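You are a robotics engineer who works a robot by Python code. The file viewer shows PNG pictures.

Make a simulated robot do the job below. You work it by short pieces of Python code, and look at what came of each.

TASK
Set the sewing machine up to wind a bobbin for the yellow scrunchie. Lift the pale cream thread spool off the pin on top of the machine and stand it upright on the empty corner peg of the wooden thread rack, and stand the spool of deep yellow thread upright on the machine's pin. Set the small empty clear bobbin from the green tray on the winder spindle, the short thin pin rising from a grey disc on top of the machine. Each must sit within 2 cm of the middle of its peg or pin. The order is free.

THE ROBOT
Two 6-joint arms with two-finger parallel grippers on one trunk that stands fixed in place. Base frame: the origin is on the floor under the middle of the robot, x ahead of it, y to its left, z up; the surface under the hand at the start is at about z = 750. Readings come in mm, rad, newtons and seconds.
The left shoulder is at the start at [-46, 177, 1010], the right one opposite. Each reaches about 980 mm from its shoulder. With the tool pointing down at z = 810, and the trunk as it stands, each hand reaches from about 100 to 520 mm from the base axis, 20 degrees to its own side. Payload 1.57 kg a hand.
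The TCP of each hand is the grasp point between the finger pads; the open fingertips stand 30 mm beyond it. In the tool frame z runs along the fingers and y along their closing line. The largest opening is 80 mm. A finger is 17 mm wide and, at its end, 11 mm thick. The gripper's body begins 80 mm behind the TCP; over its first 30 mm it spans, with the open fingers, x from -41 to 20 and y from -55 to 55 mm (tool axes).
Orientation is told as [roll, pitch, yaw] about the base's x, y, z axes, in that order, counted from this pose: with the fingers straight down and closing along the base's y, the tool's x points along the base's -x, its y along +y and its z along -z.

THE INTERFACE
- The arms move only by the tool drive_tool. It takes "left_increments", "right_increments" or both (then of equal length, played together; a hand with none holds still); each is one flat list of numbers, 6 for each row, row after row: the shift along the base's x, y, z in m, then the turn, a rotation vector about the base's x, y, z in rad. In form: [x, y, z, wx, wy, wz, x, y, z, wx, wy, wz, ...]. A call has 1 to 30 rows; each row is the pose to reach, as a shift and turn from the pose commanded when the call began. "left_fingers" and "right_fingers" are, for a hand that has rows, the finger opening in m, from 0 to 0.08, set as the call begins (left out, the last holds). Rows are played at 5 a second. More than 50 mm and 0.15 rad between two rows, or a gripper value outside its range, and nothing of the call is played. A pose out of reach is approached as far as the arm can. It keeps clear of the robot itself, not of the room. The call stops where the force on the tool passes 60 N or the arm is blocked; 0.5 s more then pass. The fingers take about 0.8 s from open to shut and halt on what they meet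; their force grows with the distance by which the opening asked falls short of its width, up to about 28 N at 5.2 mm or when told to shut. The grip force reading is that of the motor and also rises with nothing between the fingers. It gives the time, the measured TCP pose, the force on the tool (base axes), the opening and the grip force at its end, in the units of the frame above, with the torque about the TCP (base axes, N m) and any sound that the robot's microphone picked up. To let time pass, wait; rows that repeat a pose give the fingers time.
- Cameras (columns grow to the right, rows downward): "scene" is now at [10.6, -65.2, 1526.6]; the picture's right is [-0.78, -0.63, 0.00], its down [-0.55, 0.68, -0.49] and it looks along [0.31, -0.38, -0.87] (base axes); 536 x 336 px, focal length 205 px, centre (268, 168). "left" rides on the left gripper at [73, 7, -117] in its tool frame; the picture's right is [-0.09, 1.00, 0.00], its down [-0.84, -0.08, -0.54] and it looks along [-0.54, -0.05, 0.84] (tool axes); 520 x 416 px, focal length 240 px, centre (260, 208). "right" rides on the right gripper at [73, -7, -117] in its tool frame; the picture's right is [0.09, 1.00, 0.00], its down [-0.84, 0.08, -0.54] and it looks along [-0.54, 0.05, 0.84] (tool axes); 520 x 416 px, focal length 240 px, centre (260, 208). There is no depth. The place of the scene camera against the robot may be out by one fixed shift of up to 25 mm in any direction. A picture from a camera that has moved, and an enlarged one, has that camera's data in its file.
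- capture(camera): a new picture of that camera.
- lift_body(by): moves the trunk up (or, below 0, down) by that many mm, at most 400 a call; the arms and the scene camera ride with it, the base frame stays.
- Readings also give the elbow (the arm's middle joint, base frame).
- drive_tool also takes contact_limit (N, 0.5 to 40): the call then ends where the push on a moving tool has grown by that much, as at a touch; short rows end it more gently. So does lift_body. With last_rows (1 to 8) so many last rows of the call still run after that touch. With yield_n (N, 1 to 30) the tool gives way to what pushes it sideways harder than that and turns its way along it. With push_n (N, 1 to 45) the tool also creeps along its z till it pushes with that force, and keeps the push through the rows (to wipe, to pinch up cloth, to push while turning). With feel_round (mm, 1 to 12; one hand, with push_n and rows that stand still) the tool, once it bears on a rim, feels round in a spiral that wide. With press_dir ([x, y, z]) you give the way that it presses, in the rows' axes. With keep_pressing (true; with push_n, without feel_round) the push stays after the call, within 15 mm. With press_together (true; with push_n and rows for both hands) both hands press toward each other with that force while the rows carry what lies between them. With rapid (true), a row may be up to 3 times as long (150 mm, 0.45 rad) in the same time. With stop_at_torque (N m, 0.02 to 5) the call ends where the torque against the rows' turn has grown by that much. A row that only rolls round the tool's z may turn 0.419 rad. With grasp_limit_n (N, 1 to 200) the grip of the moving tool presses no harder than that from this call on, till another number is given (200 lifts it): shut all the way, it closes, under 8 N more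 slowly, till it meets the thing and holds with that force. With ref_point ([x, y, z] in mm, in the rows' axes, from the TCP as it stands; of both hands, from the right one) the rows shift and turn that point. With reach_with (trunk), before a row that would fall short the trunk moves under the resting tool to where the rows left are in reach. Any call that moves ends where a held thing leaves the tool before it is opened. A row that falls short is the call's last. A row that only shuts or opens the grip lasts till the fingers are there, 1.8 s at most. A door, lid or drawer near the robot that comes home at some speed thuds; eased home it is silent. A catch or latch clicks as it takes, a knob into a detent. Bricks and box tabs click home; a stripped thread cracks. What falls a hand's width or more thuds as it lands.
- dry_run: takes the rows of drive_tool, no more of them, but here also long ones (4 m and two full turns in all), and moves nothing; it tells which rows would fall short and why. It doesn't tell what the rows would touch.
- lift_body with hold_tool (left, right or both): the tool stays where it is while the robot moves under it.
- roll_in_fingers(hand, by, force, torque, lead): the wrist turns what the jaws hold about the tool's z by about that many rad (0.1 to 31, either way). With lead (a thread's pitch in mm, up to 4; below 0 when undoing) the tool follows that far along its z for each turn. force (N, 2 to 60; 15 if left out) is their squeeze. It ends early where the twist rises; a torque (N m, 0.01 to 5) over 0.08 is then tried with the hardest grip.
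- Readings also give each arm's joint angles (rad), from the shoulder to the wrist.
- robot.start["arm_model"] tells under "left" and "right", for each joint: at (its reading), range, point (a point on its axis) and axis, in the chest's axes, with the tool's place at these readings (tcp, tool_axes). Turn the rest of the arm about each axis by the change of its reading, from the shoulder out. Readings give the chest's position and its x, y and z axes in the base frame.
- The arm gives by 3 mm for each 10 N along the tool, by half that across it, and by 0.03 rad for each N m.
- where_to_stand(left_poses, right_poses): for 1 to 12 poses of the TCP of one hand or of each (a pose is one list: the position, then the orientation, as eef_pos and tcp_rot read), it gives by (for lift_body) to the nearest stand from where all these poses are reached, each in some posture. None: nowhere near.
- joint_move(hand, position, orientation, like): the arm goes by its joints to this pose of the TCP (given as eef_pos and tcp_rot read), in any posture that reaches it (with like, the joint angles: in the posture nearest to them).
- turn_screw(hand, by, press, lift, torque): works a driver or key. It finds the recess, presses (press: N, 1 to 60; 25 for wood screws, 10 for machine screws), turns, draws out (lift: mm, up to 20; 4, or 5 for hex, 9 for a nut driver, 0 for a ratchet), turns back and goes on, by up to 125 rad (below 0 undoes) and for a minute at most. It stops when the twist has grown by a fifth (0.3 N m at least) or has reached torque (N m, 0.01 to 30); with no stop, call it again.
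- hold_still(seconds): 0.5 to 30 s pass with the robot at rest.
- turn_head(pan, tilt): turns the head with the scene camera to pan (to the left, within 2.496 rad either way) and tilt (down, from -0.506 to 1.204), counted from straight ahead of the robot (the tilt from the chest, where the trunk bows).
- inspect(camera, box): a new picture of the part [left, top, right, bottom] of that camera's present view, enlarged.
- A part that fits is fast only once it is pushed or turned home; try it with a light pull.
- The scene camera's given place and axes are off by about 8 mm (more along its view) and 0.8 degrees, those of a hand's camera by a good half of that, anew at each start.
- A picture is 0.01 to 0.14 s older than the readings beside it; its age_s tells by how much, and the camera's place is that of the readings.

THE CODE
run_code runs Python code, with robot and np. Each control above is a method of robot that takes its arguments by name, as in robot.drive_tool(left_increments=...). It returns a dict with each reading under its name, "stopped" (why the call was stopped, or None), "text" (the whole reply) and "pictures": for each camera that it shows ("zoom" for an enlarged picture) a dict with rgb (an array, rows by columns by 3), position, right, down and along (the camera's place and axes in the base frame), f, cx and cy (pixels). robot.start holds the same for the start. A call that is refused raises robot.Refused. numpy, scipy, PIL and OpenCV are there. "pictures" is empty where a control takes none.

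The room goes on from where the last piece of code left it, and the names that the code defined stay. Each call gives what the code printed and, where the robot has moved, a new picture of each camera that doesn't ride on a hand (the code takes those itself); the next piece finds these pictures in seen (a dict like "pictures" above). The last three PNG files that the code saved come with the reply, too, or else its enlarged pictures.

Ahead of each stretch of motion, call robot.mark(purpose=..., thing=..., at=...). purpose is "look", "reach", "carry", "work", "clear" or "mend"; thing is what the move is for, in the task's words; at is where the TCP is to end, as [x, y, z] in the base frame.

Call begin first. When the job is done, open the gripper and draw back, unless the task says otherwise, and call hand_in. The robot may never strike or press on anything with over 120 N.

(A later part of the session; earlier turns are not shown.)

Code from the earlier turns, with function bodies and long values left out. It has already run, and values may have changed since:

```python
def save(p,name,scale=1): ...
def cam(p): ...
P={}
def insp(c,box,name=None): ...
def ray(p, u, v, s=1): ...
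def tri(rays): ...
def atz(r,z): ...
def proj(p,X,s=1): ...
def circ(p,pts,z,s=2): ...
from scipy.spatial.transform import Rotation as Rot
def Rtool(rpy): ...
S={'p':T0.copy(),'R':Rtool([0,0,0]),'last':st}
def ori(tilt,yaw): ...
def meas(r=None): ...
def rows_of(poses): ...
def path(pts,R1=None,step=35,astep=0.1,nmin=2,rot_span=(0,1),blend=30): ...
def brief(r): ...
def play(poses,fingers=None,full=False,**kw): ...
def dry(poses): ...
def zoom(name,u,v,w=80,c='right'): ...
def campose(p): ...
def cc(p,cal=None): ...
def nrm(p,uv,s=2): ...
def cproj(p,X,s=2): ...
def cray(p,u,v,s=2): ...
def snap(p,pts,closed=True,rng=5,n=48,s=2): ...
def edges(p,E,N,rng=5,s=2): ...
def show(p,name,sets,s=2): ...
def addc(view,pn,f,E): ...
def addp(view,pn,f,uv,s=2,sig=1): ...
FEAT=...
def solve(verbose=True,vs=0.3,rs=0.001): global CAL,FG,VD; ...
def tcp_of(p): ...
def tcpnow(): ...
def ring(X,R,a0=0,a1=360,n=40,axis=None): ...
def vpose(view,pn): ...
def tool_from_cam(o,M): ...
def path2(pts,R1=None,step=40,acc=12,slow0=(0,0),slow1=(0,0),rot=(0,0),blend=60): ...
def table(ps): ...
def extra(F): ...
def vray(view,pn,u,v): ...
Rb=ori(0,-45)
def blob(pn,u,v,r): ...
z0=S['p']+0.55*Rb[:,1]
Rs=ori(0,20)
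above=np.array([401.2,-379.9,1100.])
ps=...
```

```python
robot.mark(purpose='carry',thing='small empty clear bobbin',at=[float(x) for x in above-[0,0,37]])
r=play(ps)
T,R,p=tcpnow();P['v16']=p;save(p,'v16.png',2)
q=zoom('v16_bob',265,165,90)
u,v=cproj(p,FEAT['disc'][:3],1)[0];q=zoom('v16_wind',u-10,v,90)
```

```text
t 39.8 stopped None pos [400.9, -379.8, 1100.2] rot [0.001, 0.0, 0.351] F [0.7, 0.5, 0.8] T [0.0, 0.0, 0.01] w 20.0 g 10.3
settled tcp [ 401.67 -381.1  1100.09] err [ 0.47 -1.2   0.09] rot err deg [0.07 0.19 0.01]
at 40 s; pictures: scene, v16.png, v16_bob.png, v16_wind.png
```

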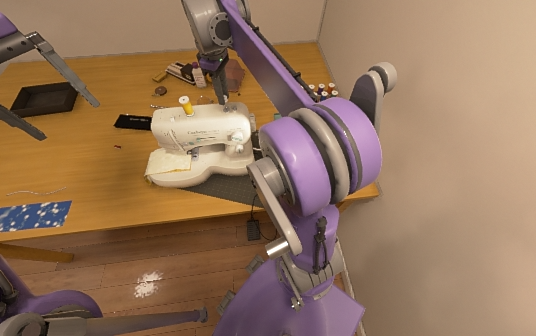

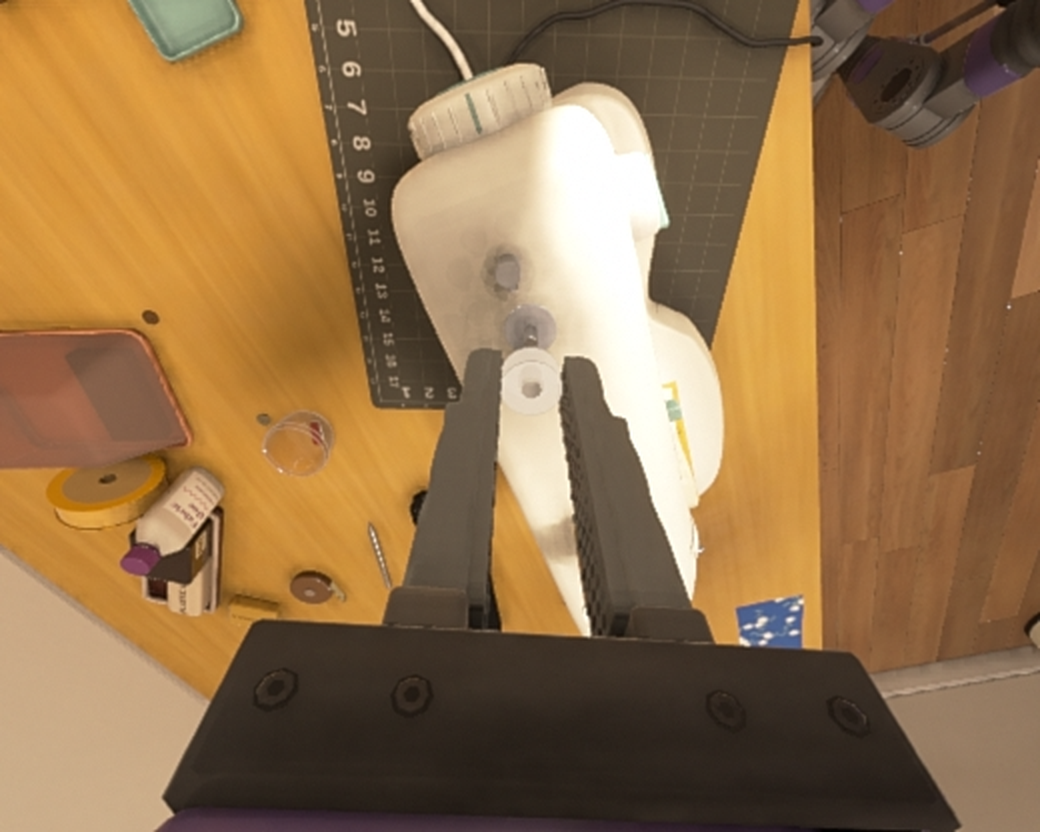

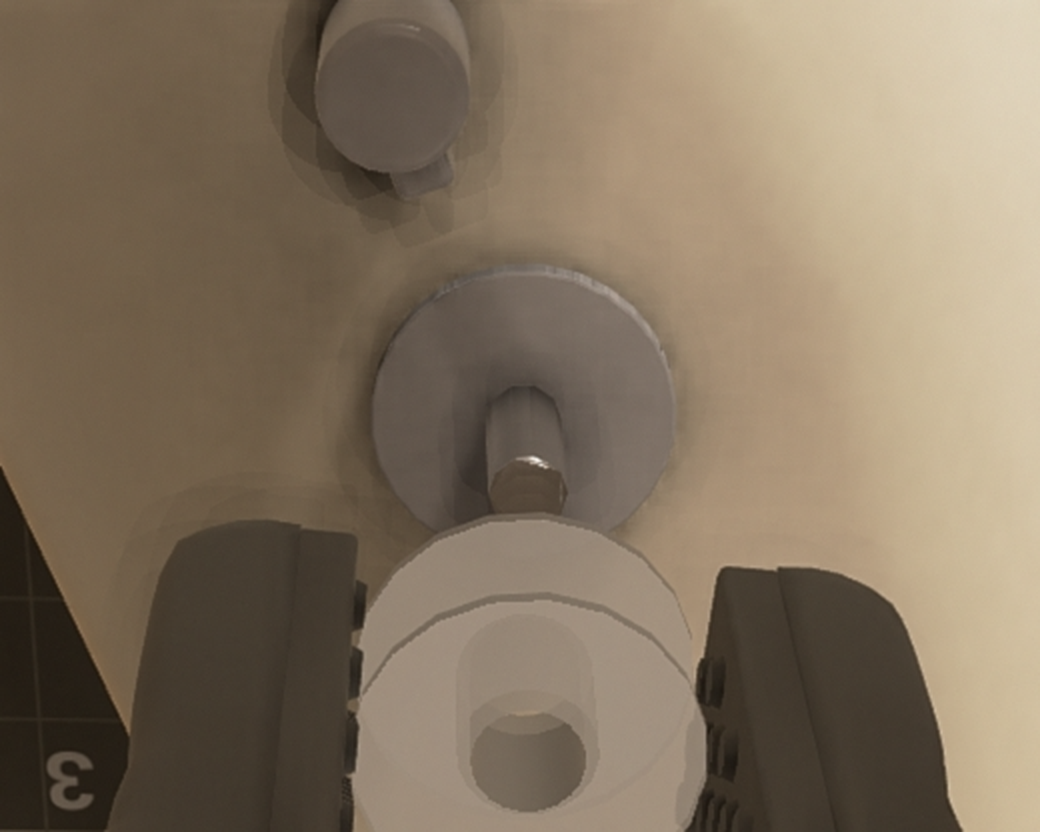

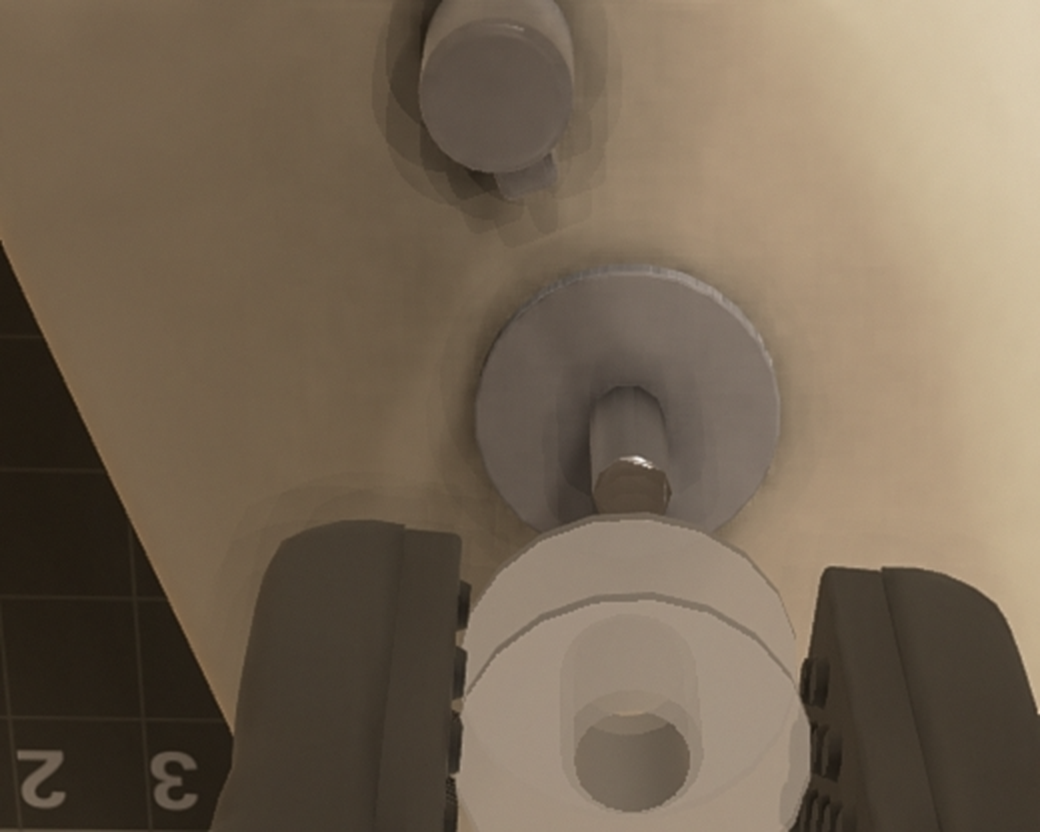

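```python
q=zoom('v16_b2',265,182,80);q=zoom('v16_btn',104,184,100);q=zoom('v16_tape',158,293,80)
```

```text
at 40 s; pictures: v16_b2.png, v16_btn.png, v16_tape.png
```

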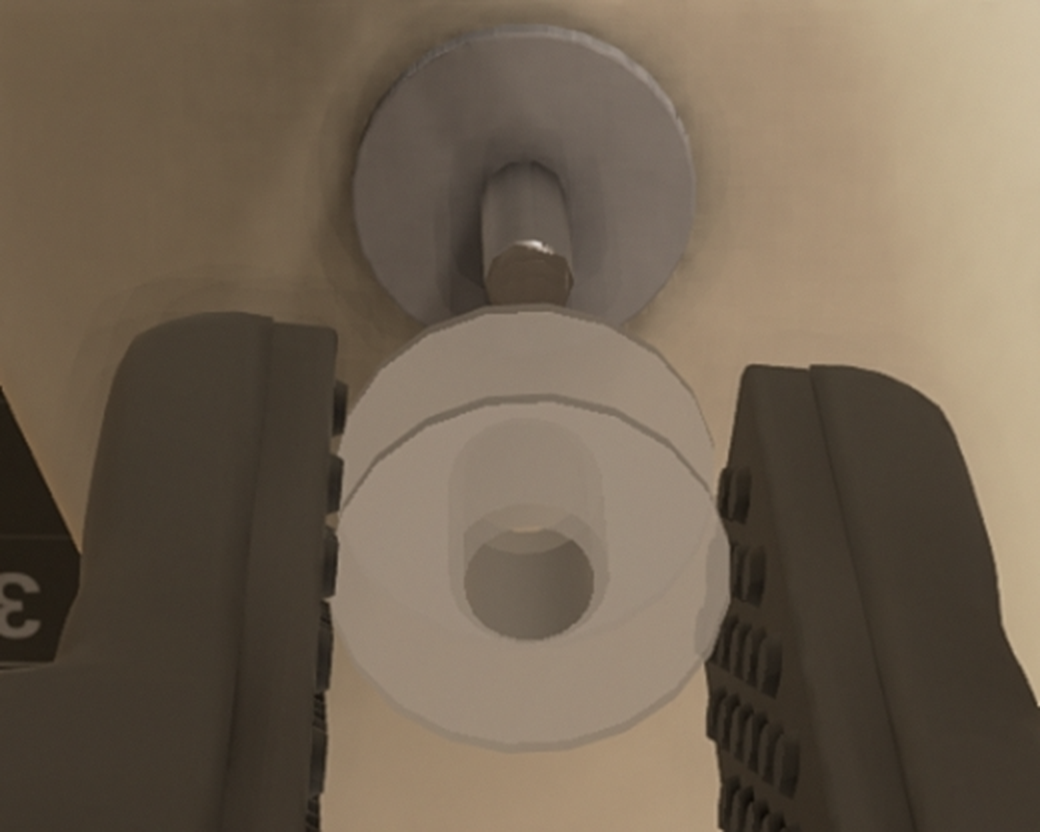

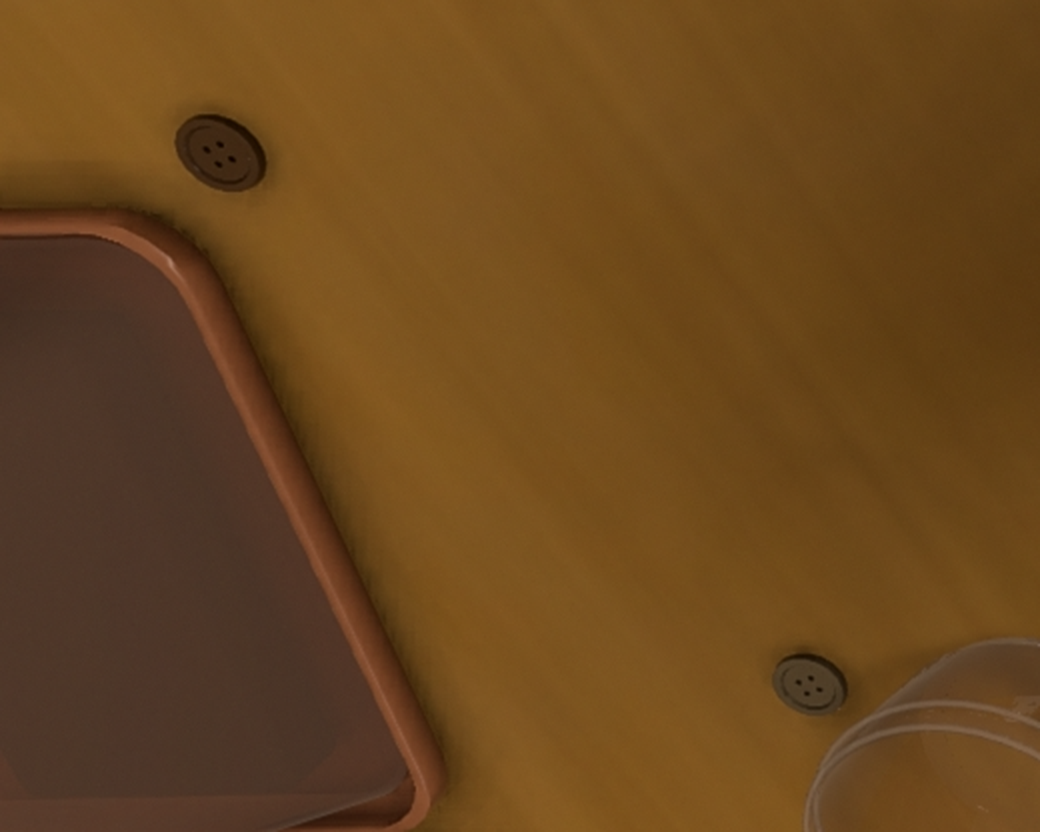

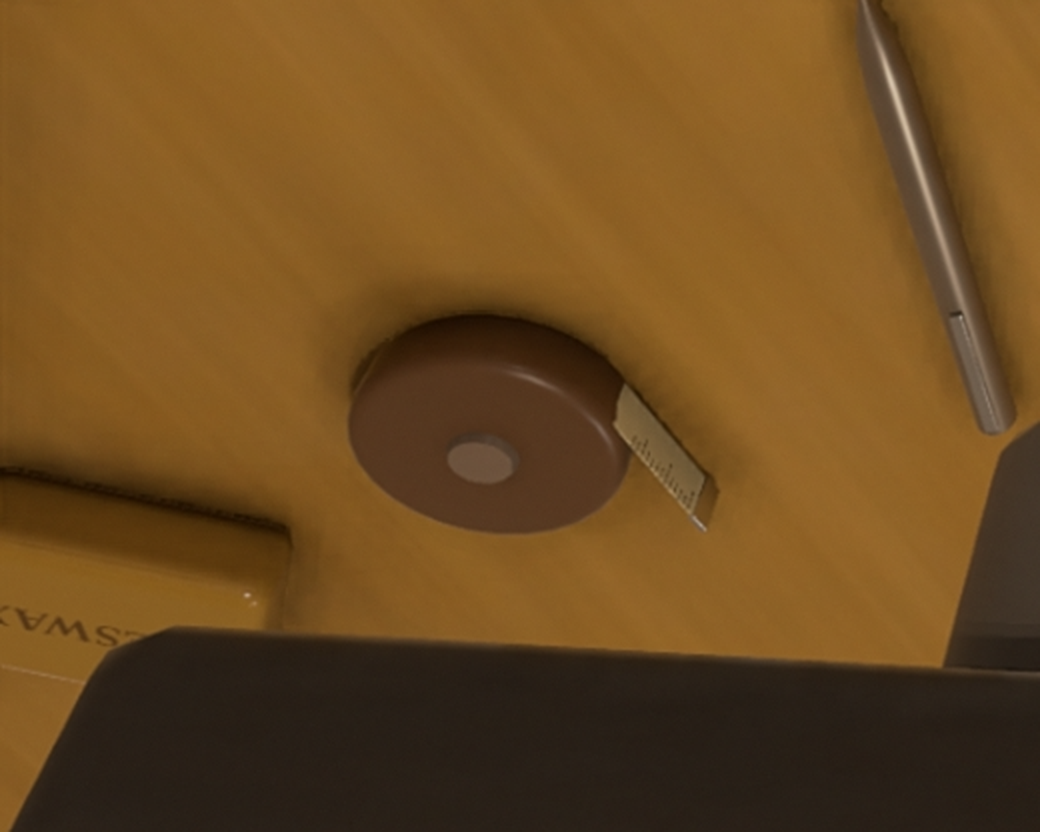

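```python
P['v15x']=dict(P['v15_bob']);
for k in ['position','right','down','along']: P['v15x'][k]=P['v16_b2'][k]
D1=snap(P['v15x'],[(356,565),(378,615),(430,662),(520,683),(610,666),(668,625),(692,590)],closed=False)
D2=snap(P['v15x'],[(385,432),(420,402),(480,375),(530,371),(600,381),(665,422)],closed=False,n=20)
D3=snap(P['v15x'],[(368,385),(410,325),(475,289),(535,282),(600,298),(655,337),(690,400)],closed=False)
D4=snap(P['v15x'],[(471,530),(487,496),(528,481),(569,496),(585,530),(569,566),(528,581),(487,566)],n=24)
W1=np.r_[snap(P['v16_b2'],[(368,125),(354,180),(362,245),(385,290),(415,322)],closed=False,n=20),snap(P['v16_b2'],[(632,320),(665,285),(688,235),(695,185),(686,140)],closed=False,n=20)]
W3=snap(P['v16_b2'],[(420,72),(470,42),(525,34),(580,42),(630,70),(660,100)],closed=False,n=20,rng=4)
addc('v16','v15x','hbt',np.r_[D1,D2]);addc('v16','v15x','hbt/h',D4);addc('v16','v15x','hbb',D3);addc('v16','v16_b2','disc',np.r_[W1,W3])
addp('v16','v16_b2','spin',(529.5,281),sig=2);addp('v16','v16_bob','stop',(392.5,97),sig=2)
addp('v16','v16_btn','btn2',(219.5,154.5));addp('v16','v16_btn','btn',(809,686));addp('v16','v16_tape','tape',(481,462),sig=1.5);addp('v13','v13_btn','btn2',(533,433.5))
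FEAT['hbt']=[401,-380,1080,10.1,3.25];FEAT['hbb']=[401,-380,1068,10.1,0]
_ex3=extra
def extra(F): return np.r_[_ex3(F),(F['hbt'][3]-F['bob'][3])/0.01,(F['hbb'][3]-F['bob'][3])/0.02,(F['hbt'][2]-F['hbb'][2]-(F['bob'][2]-F['bobb'][2]))/0.2]
solve(False,vs=0.7,rs=0.0015)
d=FEAT['spin'][:3]-FEAT['hbb'][:3];print('spindle - bobbin bottom',d,'in tool',Rs.T@d,'axis',FEAT['hbt'][:3]-FEAT['hbb'][:3],'top',FEAT['spin'][:3]-FEAT['hbt'][:3])
T,R=tool_from_cam(*vpose('v16','v16_b2'));print(T,S['p'],R.T@(FEAT['hbb'][:3]-T),R.T@(FEAT['hbt'][:3]-T),np.degrees(Rot.from_matrix(R@Rs.T).as_rotvec()))
def vproj(view,pn,X):
    o,M=vpose(view,pn);p=P[pn];v=(np.atleast_2d(X)-o)@M;return np.c_[p['cx']+p['f']*v[:,0]/v[:,2],p['cy']+p['f']*v[:,1]/v[:,2]]*2
show(P['v16_b2'],'a.png',[vproj('v16','v16_b2',ring(FEAT[f],R_,n=n)) for f,R_,n in [('disc',10.94,40),('spin',2.6,16),('hbt',10.1,40),('hbt',3.25,16),('hbb',10.1,40),('disc',2.75,16)]])
```

```text
cost 237.0 CAL [-4.46 -3.79 -2.69] [ 0.23  0.33 -0.07] sd [0.24 0.41 1.01] [0.06 0.08 0.06] finger [ 8.13 29.9   0.68]
cream [ 482.96 -297.84 1085.73   14.47    3.51] sd [0.8  0.4  0.98]
disc [ 400.91 -379.78 1030.99   10.93    0.  ] sd [0.71 0.34 1.01]
spin [ 400.9  -379.87 1043.97    2.57    0.  ] sd [0.7  0.34 1.01]
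btn [ 730.59 -551.74  752.86    0.     -0.  ] sd [1.32 0.82 1.5 ]
stop [ 381.74 -398.93 1039.23    0.     -0.  ] sd [0.69 0.35 1.04]
btn2 [ 655.47 -677.69  750.31    0.     -0.  ] sd [0.97 0.76 1.16]
tape [ 996.71 -434.83  766.39   -0.      0.  ] sd [3.2  1.18 2.29]
yel [ 345.99 -816.57  816.69   14.48    3.54] sd [0.65 0.6  1.04]
yelb [ 346.04 -816.55  761.68   14.45    0.  ] sd [0.65 0.61 1.11]
peg [ 382.73 -779.62  802.03    2.3    -0.  ] sd [0.68 0.58 1.09]
pegb [ 382.72 -779.63  761.65   -0.      0.  ] sd [0.68 0.58 1.13]
hb [ 378.53 -773.26  852.76   14.47   -0.  ] sd [0.7  0.59 1.09]
ht [ 377.7  -772.78  908.44   14.46    3.55] sd [0.69 0.59 0.98]
bob [ 349.55 -719.47  763.72   10.1     3.26] sd [0.66 0.51 1.14]
bobb [ 349.61 -719.5   752.13   10.08    0.  ] sd [0.67 0.52 1.18]
hb5 [ 382.6  -779.47  824.7    14.47    0.  ] sd [0.74 0.62 1.17]
red [ 309.18 -854.07  815.85   14.59    3.57] sd [0.66 0.92 1.27]
felt [ 483.43 -298.   1030.07   15.      0.  ] sd [0.91 0.43 1.11]
pin [ 483.43 -298.01 1072.64    2.53    0.  ] sd [0.91 0.43 1.07]
hb10 [ 483.11 -297.39 1096.87   14.46   -0.  ] sd [0.86 0.45 1.1 ]
ht10 [ 482.73 -297.47 1152.57   14.47    3.55] sd [0.81 0.45 0.99]
creamb [ 483.52 -297.93 1030.07   14.47    0.  ] sd [0.87 0.41 1.1 ]
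hbt [ 401.16 -380.79 1081.59   10.1     3.26] sd [0.77 0.38 1.14]
hbb [ 401.16 -380.75 1070.01   10.1     0.  ] sd [0.77 0.38 1.19]
spindle - bobbin bottom [ -0.26   0.88 -26.04] in tool [-0.06  0.91 26.04] axis [ 0.01 -0.04 11.58] top [ -0.26   0.92 -37.62]
[ 401.42 -380.75 1100.47] [ 401.2 -379.9 1100. ] [ 0.16 -0.01 30.46] [ 0.2  -0.01 18.89] [0.13 0.22 0.1 ]
at 40 s; pictures: a.png
```

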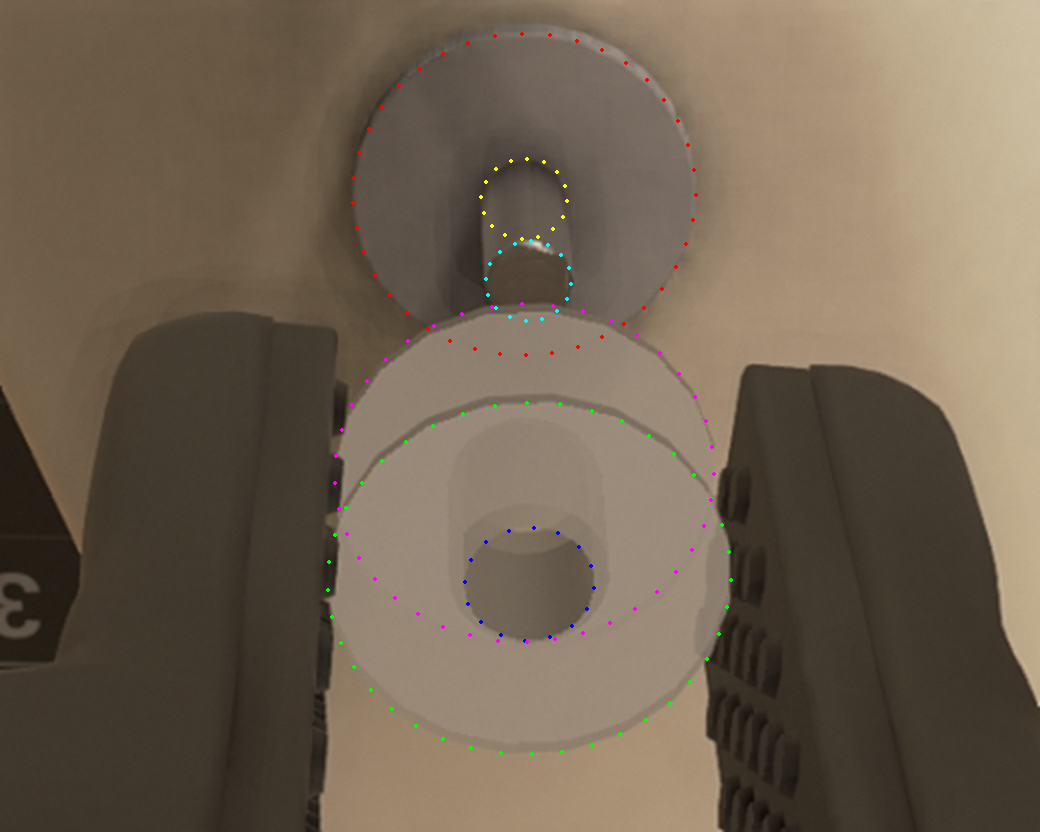

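```python
z0=S['p']+[d[0],d[1],0]
r=play([(z0-[0,0,k],S['R']) for k in [6,14,20,22]])
T,R,p=tcpnow()
q=zoom('v17_b',262,172,100);q=zoom('v17_btn',104,190,100)
```

```text
t 40.8 stopped None pos [400.6, -379.2, 1078.8] rot [0.001, 0.0, 0.351] F [0.2, -0.1, 0.0] T [0.01, 0.04, -0.01] w 20.0 g 10.6
settled tcp [ 400.79 -379.4  1078.18] err [-0.15 -0.38  0.18] rot err deg [0.25 0.2  0.12]
at 41 s; pictures: scene, v17_b.png, v17_btn.png
```

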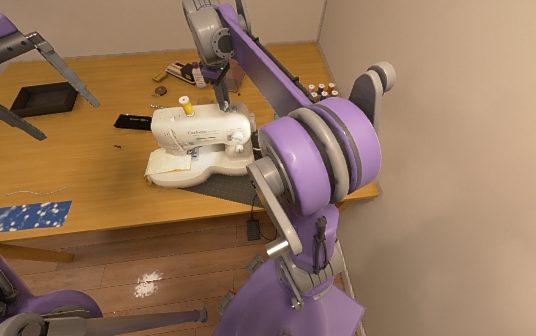

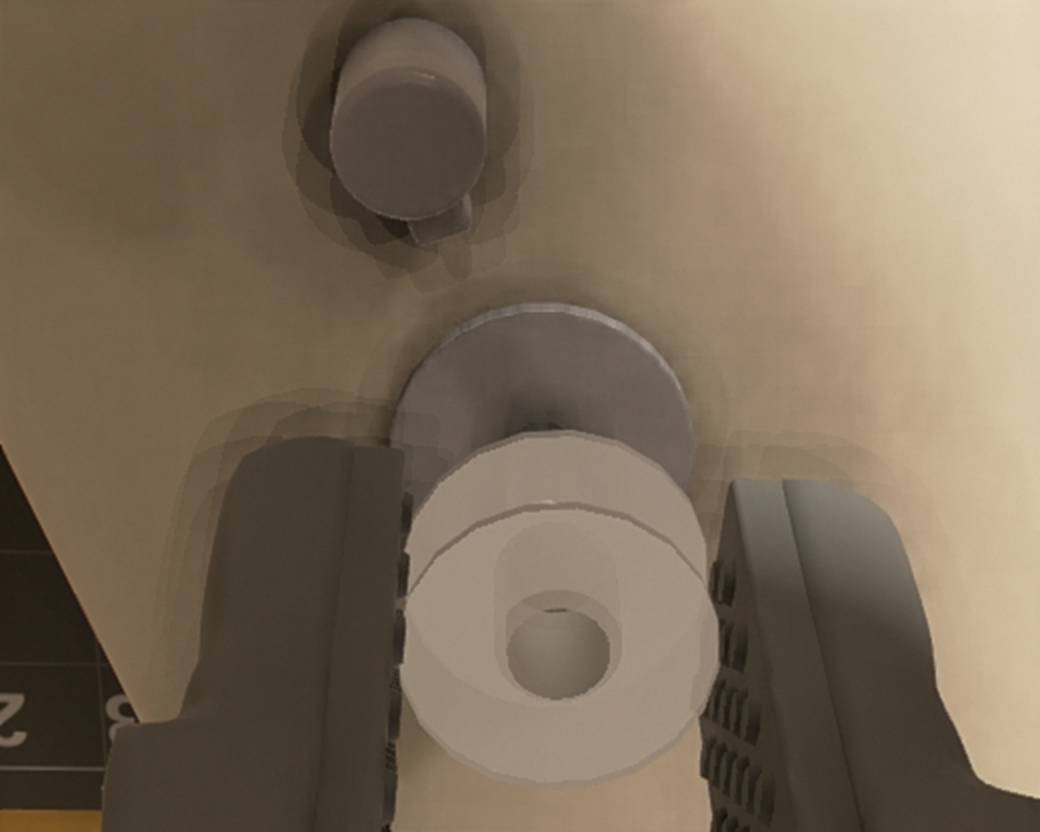

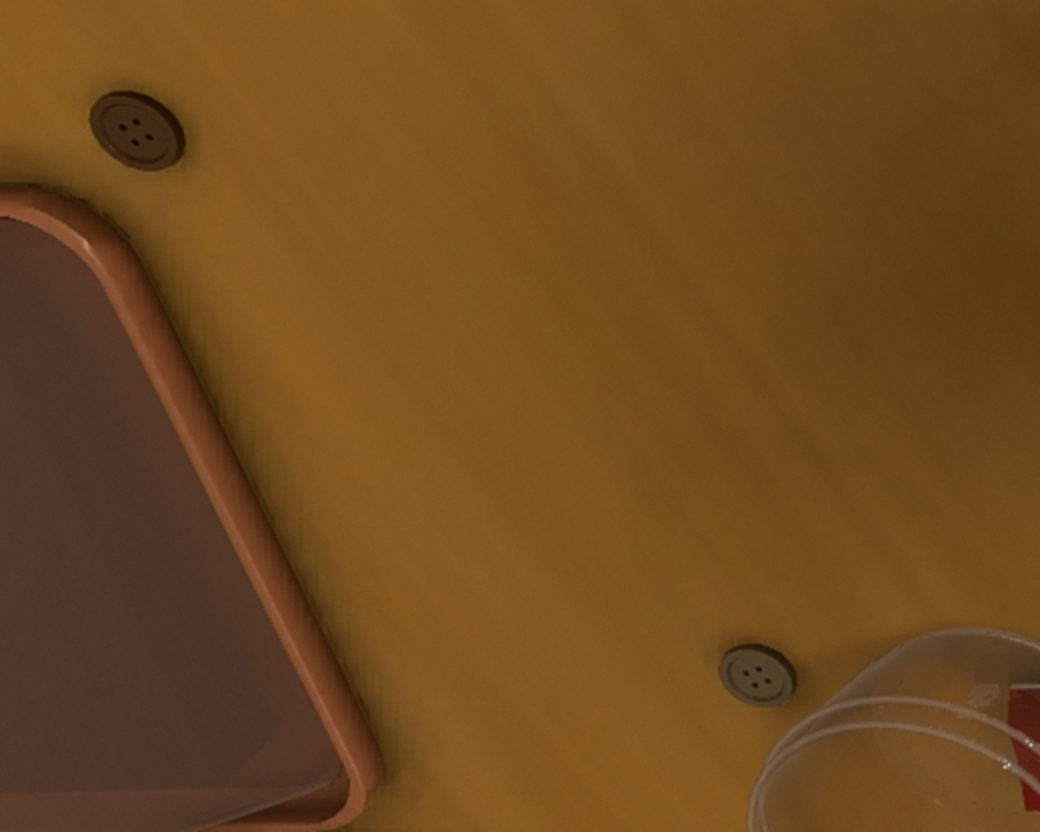

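```python
Sa=snap(P['v16_bob'],[(316,85),(321,125),(345,157),(385,172),(425,163),(455,138),(469,95)],closed=False,n=24,rng=4)
Sb=snap(P['v17_b'],[(331,135),(336,173),(360,204),(402,219),(442,210),(471,185),(484,143)],closed=False,n=24,rng=4)
Oa=snap(P['v16_b2'],[(372,115),(410,68),(465,34),(525,24),(585,33),(640,66),(678,115)],closed=False,n=30,rng=4)
Ob=snap(P['v17_b'],[(402,392),(435,347),(485,313),(545,303),(600,311),(650,344),(683,390)],closed=False,n=30,rng=4)
addc('v16','v16_bob','stopc',Sa);addc('v17','v17_b','stopc',Sb);addc('v16','v16_b2','discb',Oa);addc('v17','v17_b','discb',Ob)
addp('v17','v17_btn','btn2',(136,132));addp('v17','v17_btn','btn',(757,677))
FEAT['stopc']=[381.7,-398.9,1039,5.5,0];FEAT['discb']=[400.9,-379.8,1029.5,11,0]
_ex4=extra
def extra(F): return np.r_[_ex4(F),(F['discb'][[0,1,3]]-F['disc'][[0,1,3]])/0.05,(F['stopc'][:3]-F['stop'][:3])/[0.1,0.1,0.5]]
import io,contextlib
with contextlib.redirect_stdout(io.StringIO()): solve(False,vs=0.7,rs=0.0015)
T16,R16=tool_from_cam(*vpose('v16','v16_b2'));bt=R16.T@(FEAT['hbb'][:3]-T16)
T,R=tool_from_cam(*vpose('v17','v17_b'));d2=FEAT['spin'][:3]-(T+R@bt)
print('before',FEAT['spin'][:3]-FEAT['hbb'][:3],'now',d2,Rs.T@d2,'moved',T-T16)
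show(P['v17_b'],'a.png',[Sb,Ob,vproj('v17','v17_b',ring(FEAT['spin'],2.7,n=16)),vproj('v17','v17_b',ring(T+R@bt,10.1)),vproj('v17','v17_b',ring(FEAT['disc'],10.93))])
```

```text
before [ -0.16   0.96 -26.35] now [-0.11 -0.6  -4.35] [ 0.31 -0.53  4.35] moved [ -0.09   1.54 -22.  ]
at 41 s; pictures: a.png
```

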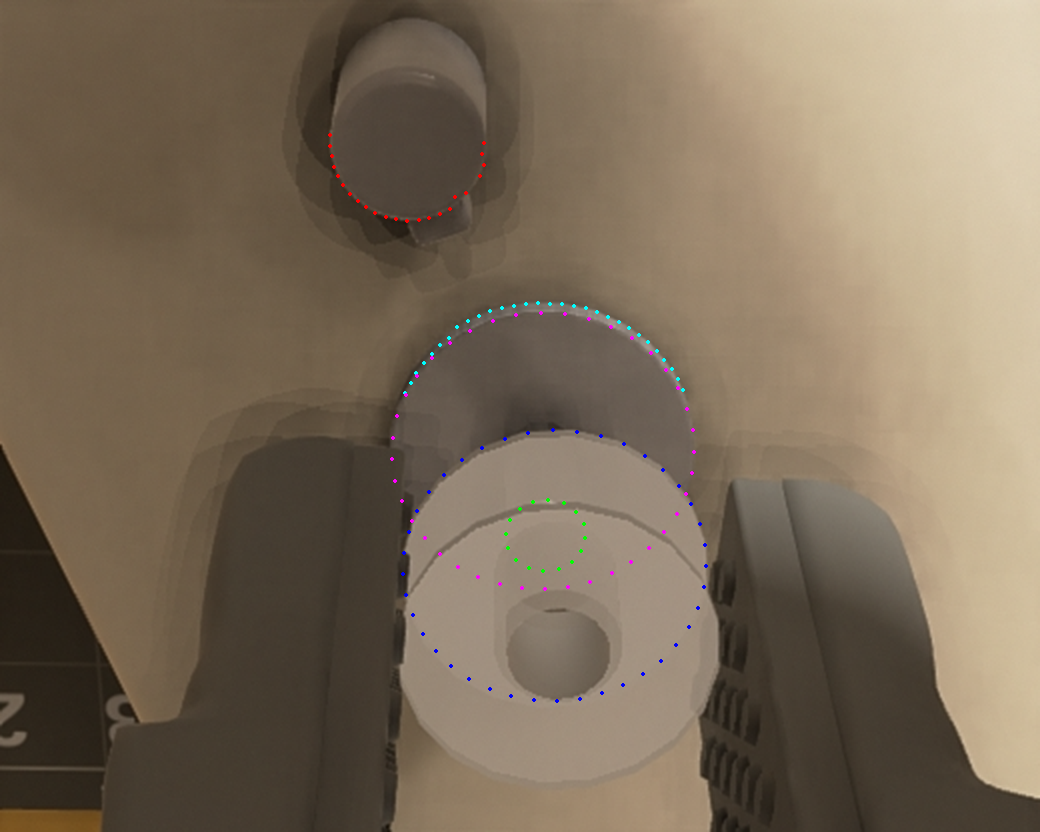

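```python
z1=S['p']+[-0.1,-0.7,0]
r=play([(z1-[0,0,k],S['R']) for k in [1,2.5,4,6,9,12,15,17,18.2,19.2]],contact_limit=3)
T,R,p=tcpnow();print('sank',z1-T)
q=zoom('v18_b',262,180,100)
```

```text
time: 43.1
left_eef_pos: [408.3, -63.2, 1284.9]
left_tcp_rot: [-0.001, -0.001, 0.0]
left_ft_force: [0.0, -0.3, -1.7]
left_wrist_torque: [0.01, 0.0, 0.0]
left_width: 80.0
left_grasp_force: 0.1
left_joint angles: [-0.552, 0.456, 0.0, 0.709, -0.066, 1.463, 0.555]
left_elbow: [119.7, 96.1, 1297.8]
right_eef_pos: [400.9, -380.1, 1063.6]
right_tcp_rot: [0.001, 0.0, 0.351]
right_ft_force: [0.1, -0.7, 0.0]
right_wrist_torque: [-0.03, 0.03, -0.02]
right_width: 20.0
right_grasp_force: 11.0
right_joint angles: [0.461, 0.12, 0.0, 1.614, 0.056, 1.461, -0.815]
right_elbow: [35.9, -194.4, 1342.3]
right joints allow a turn about the tool's z of: [3.665, -2.094]
trunk travel left (down, up): [-291.0, 37.0]
chest position: [-76.5, 0.7, 1013.3]
chest axes: [[0.9921, 0.0, -0.1257], [0.0, 1.0, 0.0], [0.1257, 0.0, 0.9921]]
head pan, tilt: [-0.894, 1.056]
stopped in row 9 (right hand): the force on the tool changed by as much as was asked; the commanded pose now lies on the row's line, as far along as the tool got
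settled tcp [ 401.03 -380.   1062.52] err [ 0.13  0.1  -1.08] rot err deg [0.15 0.2  0.05]
sank [-0.19  0.27 15.48]
at 43 s; pictures: scene, v18_b.png
```

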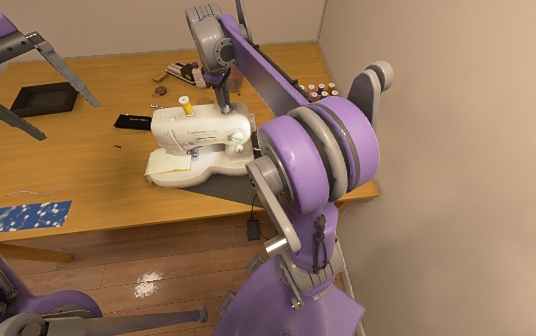

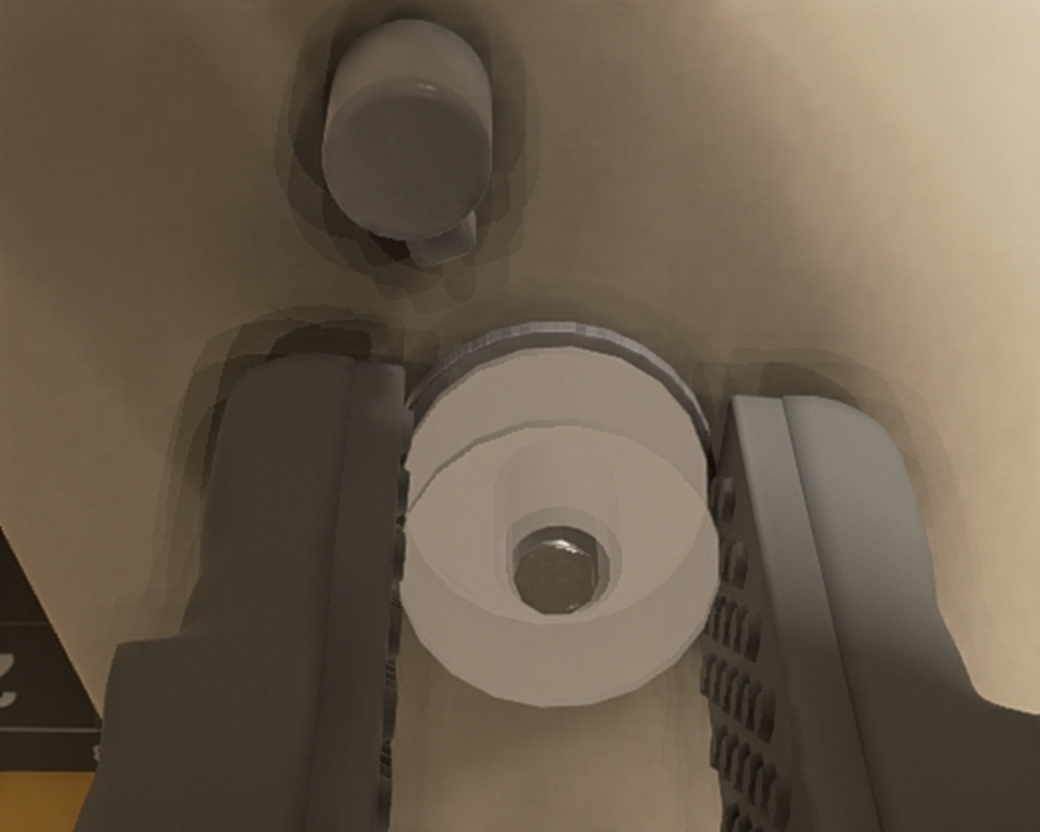

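```python
Sc=snap(P['v18_b'],[(323,150),(329,190),(355,224),(400,240),(445,230),(477,202),(491,158)],closed=False,n=24,rng=5)
Oc=snap(P['v18_b'],[(425,380),(455,352),(500,329),(555,321),(610,329),(660,357),(692,395)],closed=False,n=30,rng=5)
addc('v18','v18_b','stopc',Sc);addc('v18','v18_b','discb',Oc);addp('v18','v18_b','spin',(556,580),sig=3)
with contextlib.redirect_stdout(io.StringIO()): solve(False,vs=0.7,rs=0.0015)
T,R=tool_from_cam(*vpose('v18','v18_b'));print('bobbin bottom - disc',(T+R@bt)-FEAT['disc'][:3])
show(P['v18_b'],'a.png',[Sc,Oc,vproj('v18','v18_b',ring(FEAT['spin'],2.7,n=16)),vproj('v18','v18_b',ring(T+R@bt,10.1)),vproj('v18','v18_b',ring(FEAT['disc'],10.93))])
```

```text
bobbin bottom - disc [-0.46 -0.08  1.33]
at 43 s; pictures: a.png
```

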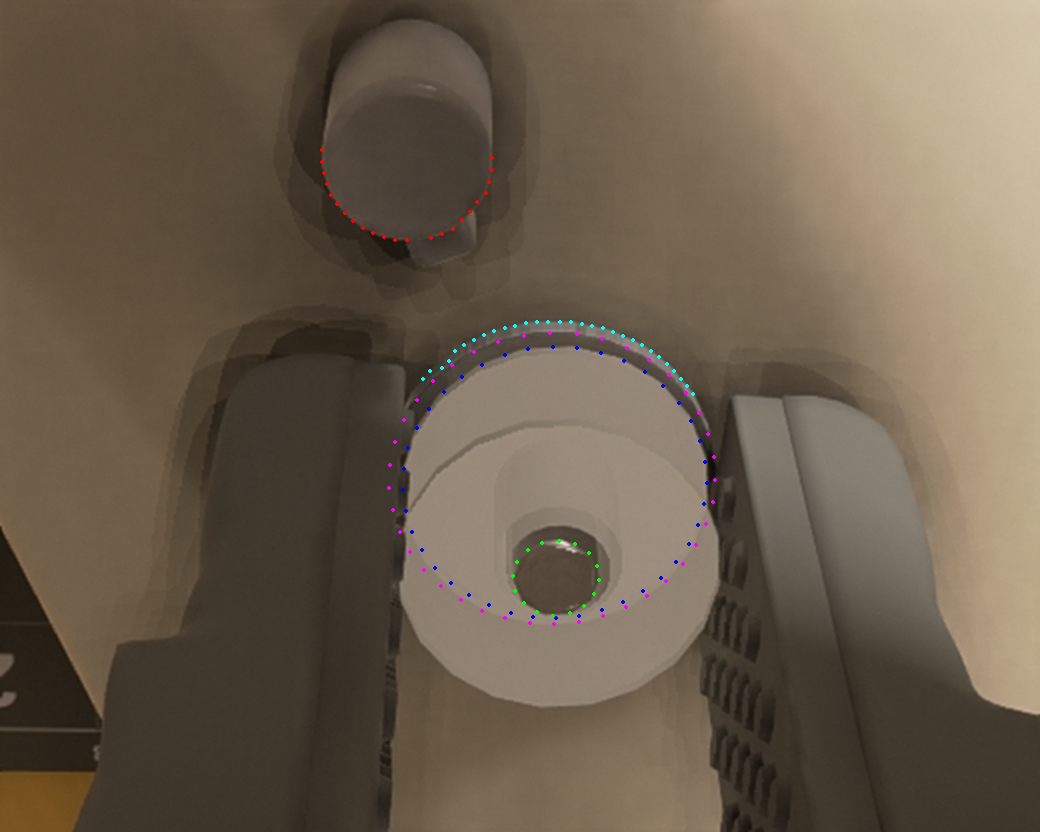

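```python
robot.mark(purpose='clear',thing='small empty clear bobbin',at=[float(x) for x in S['p']+[-15,-5,125]])
r=play([(S['p'],S['R'])],fingers=34)
q=zoom('v19_b',262,180,100)
```

```text
t 43.9 stopped None pos [401.2, -380.4, 1063.6] rot [0.001, 0.0, 0.351] F [0.5, 0.2, 0.4] T [0.03, 0.0, -0.02] w 33.8 g 0.1
at 44 s; pictures: scene, v19_b.png
```

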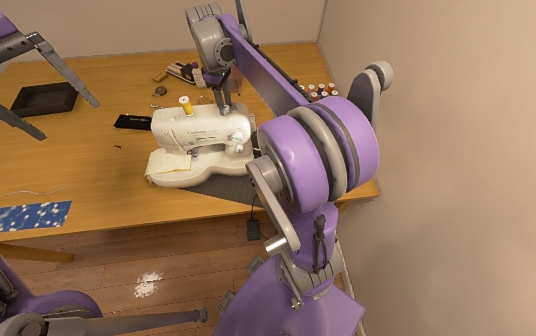

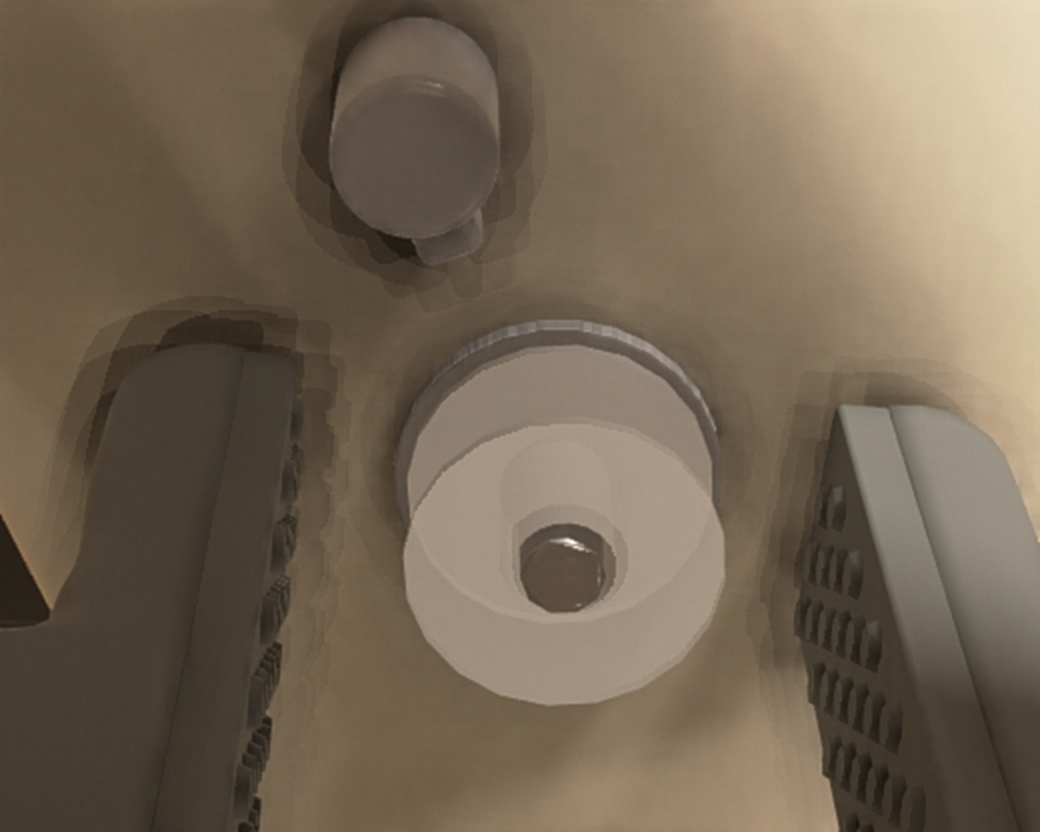

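```python
q=insp('scene',[208,95,248,120],'s_bob');save(q,'s_bob.png',2)
q=insp('left',[22,104,82,152],'l_bob');save(q,'l_bob.png',2)
```

```text
at 44 s; pictures: s_bob.png, l_bob.png
```

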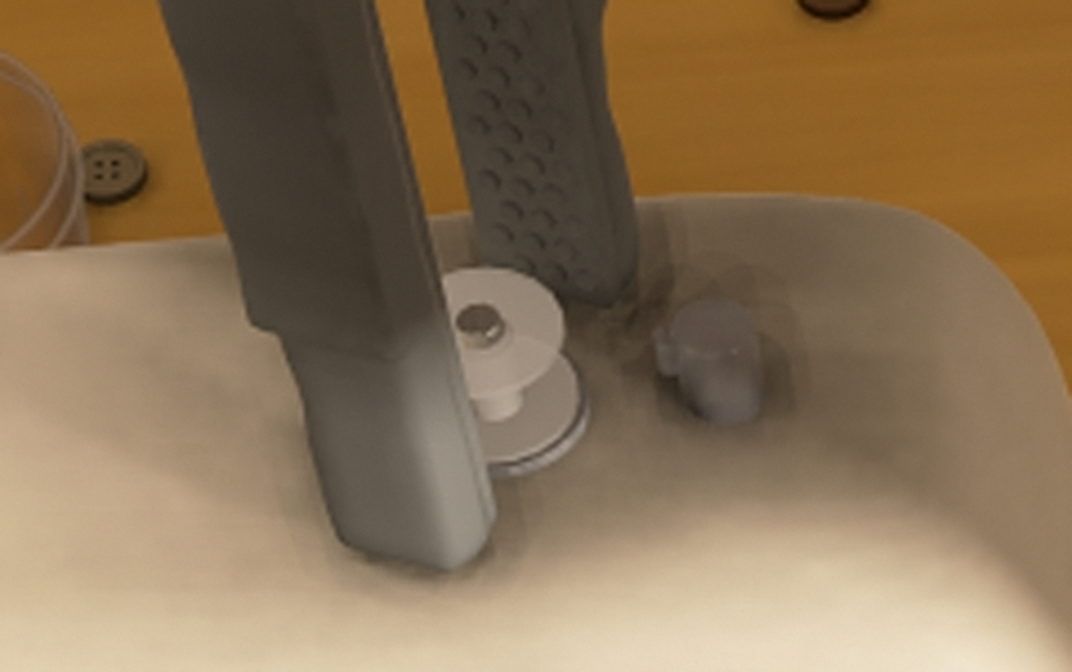

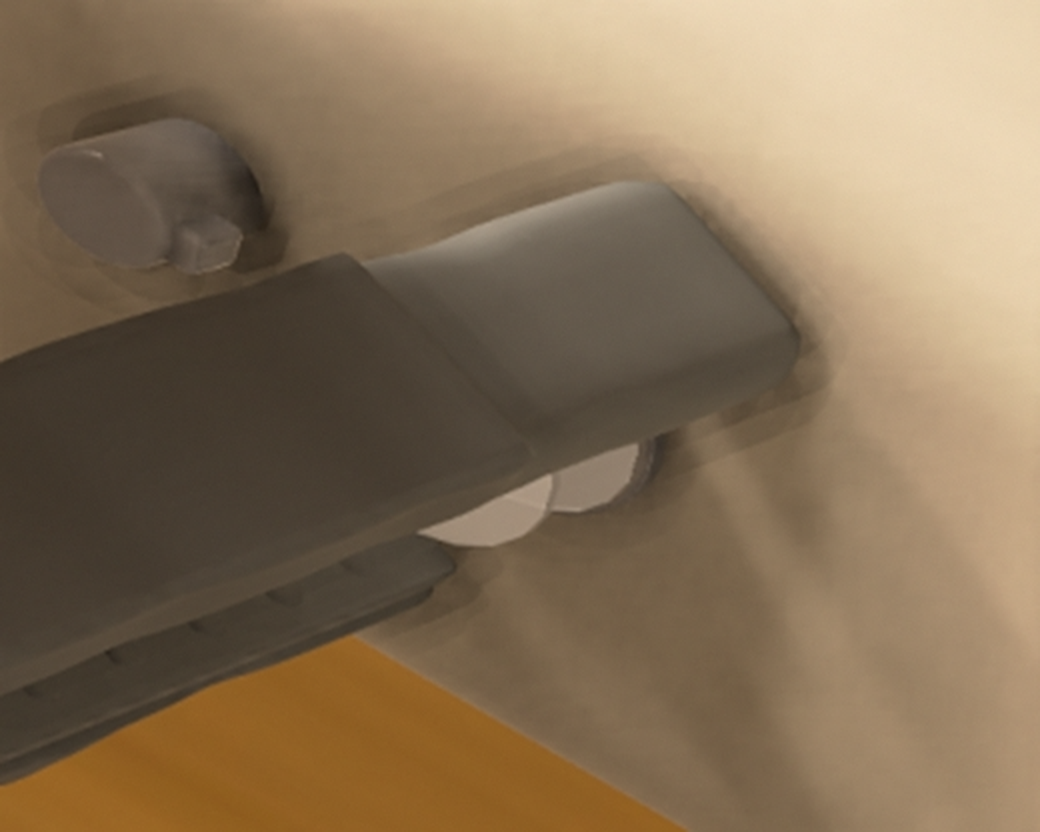

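```python
end=S['p']+[-25,-15,150]
robot.mark(purpose='clear',thing='small empty clear bobbin',at=[float(x) for x in end])
r=play(path2([S['p']+[0,0,70],end],step=35,blend=[(35,40)]),fingers=80)
T,R,p=tcpnow();save(p,'end_r.png',2)
q=insp('scene',[165,80,265,140],'s_end');save(q,'s_end.png',2)
q=insp('scene',[280,70,360,120],'s_rack');save(q,'s_rack.png',2)
```

```text
t 45.7 stopped None pos [375.8, -394.1, 1213.9] rot [0.001, 0.0, 0.351] F [-0.4, 0.2, 0.1] T [0.03, -0.01, 0.04] w 80.2 g 0.0
settled tcp [ 374.62 -396.77 1213.7 ] err [-1.28 -1.67  0.1 ] rot err deg [0.17 0.14 0.12]
at 46 s; pictures: scene, end_r.png, s_end.png, s_rack.png
```

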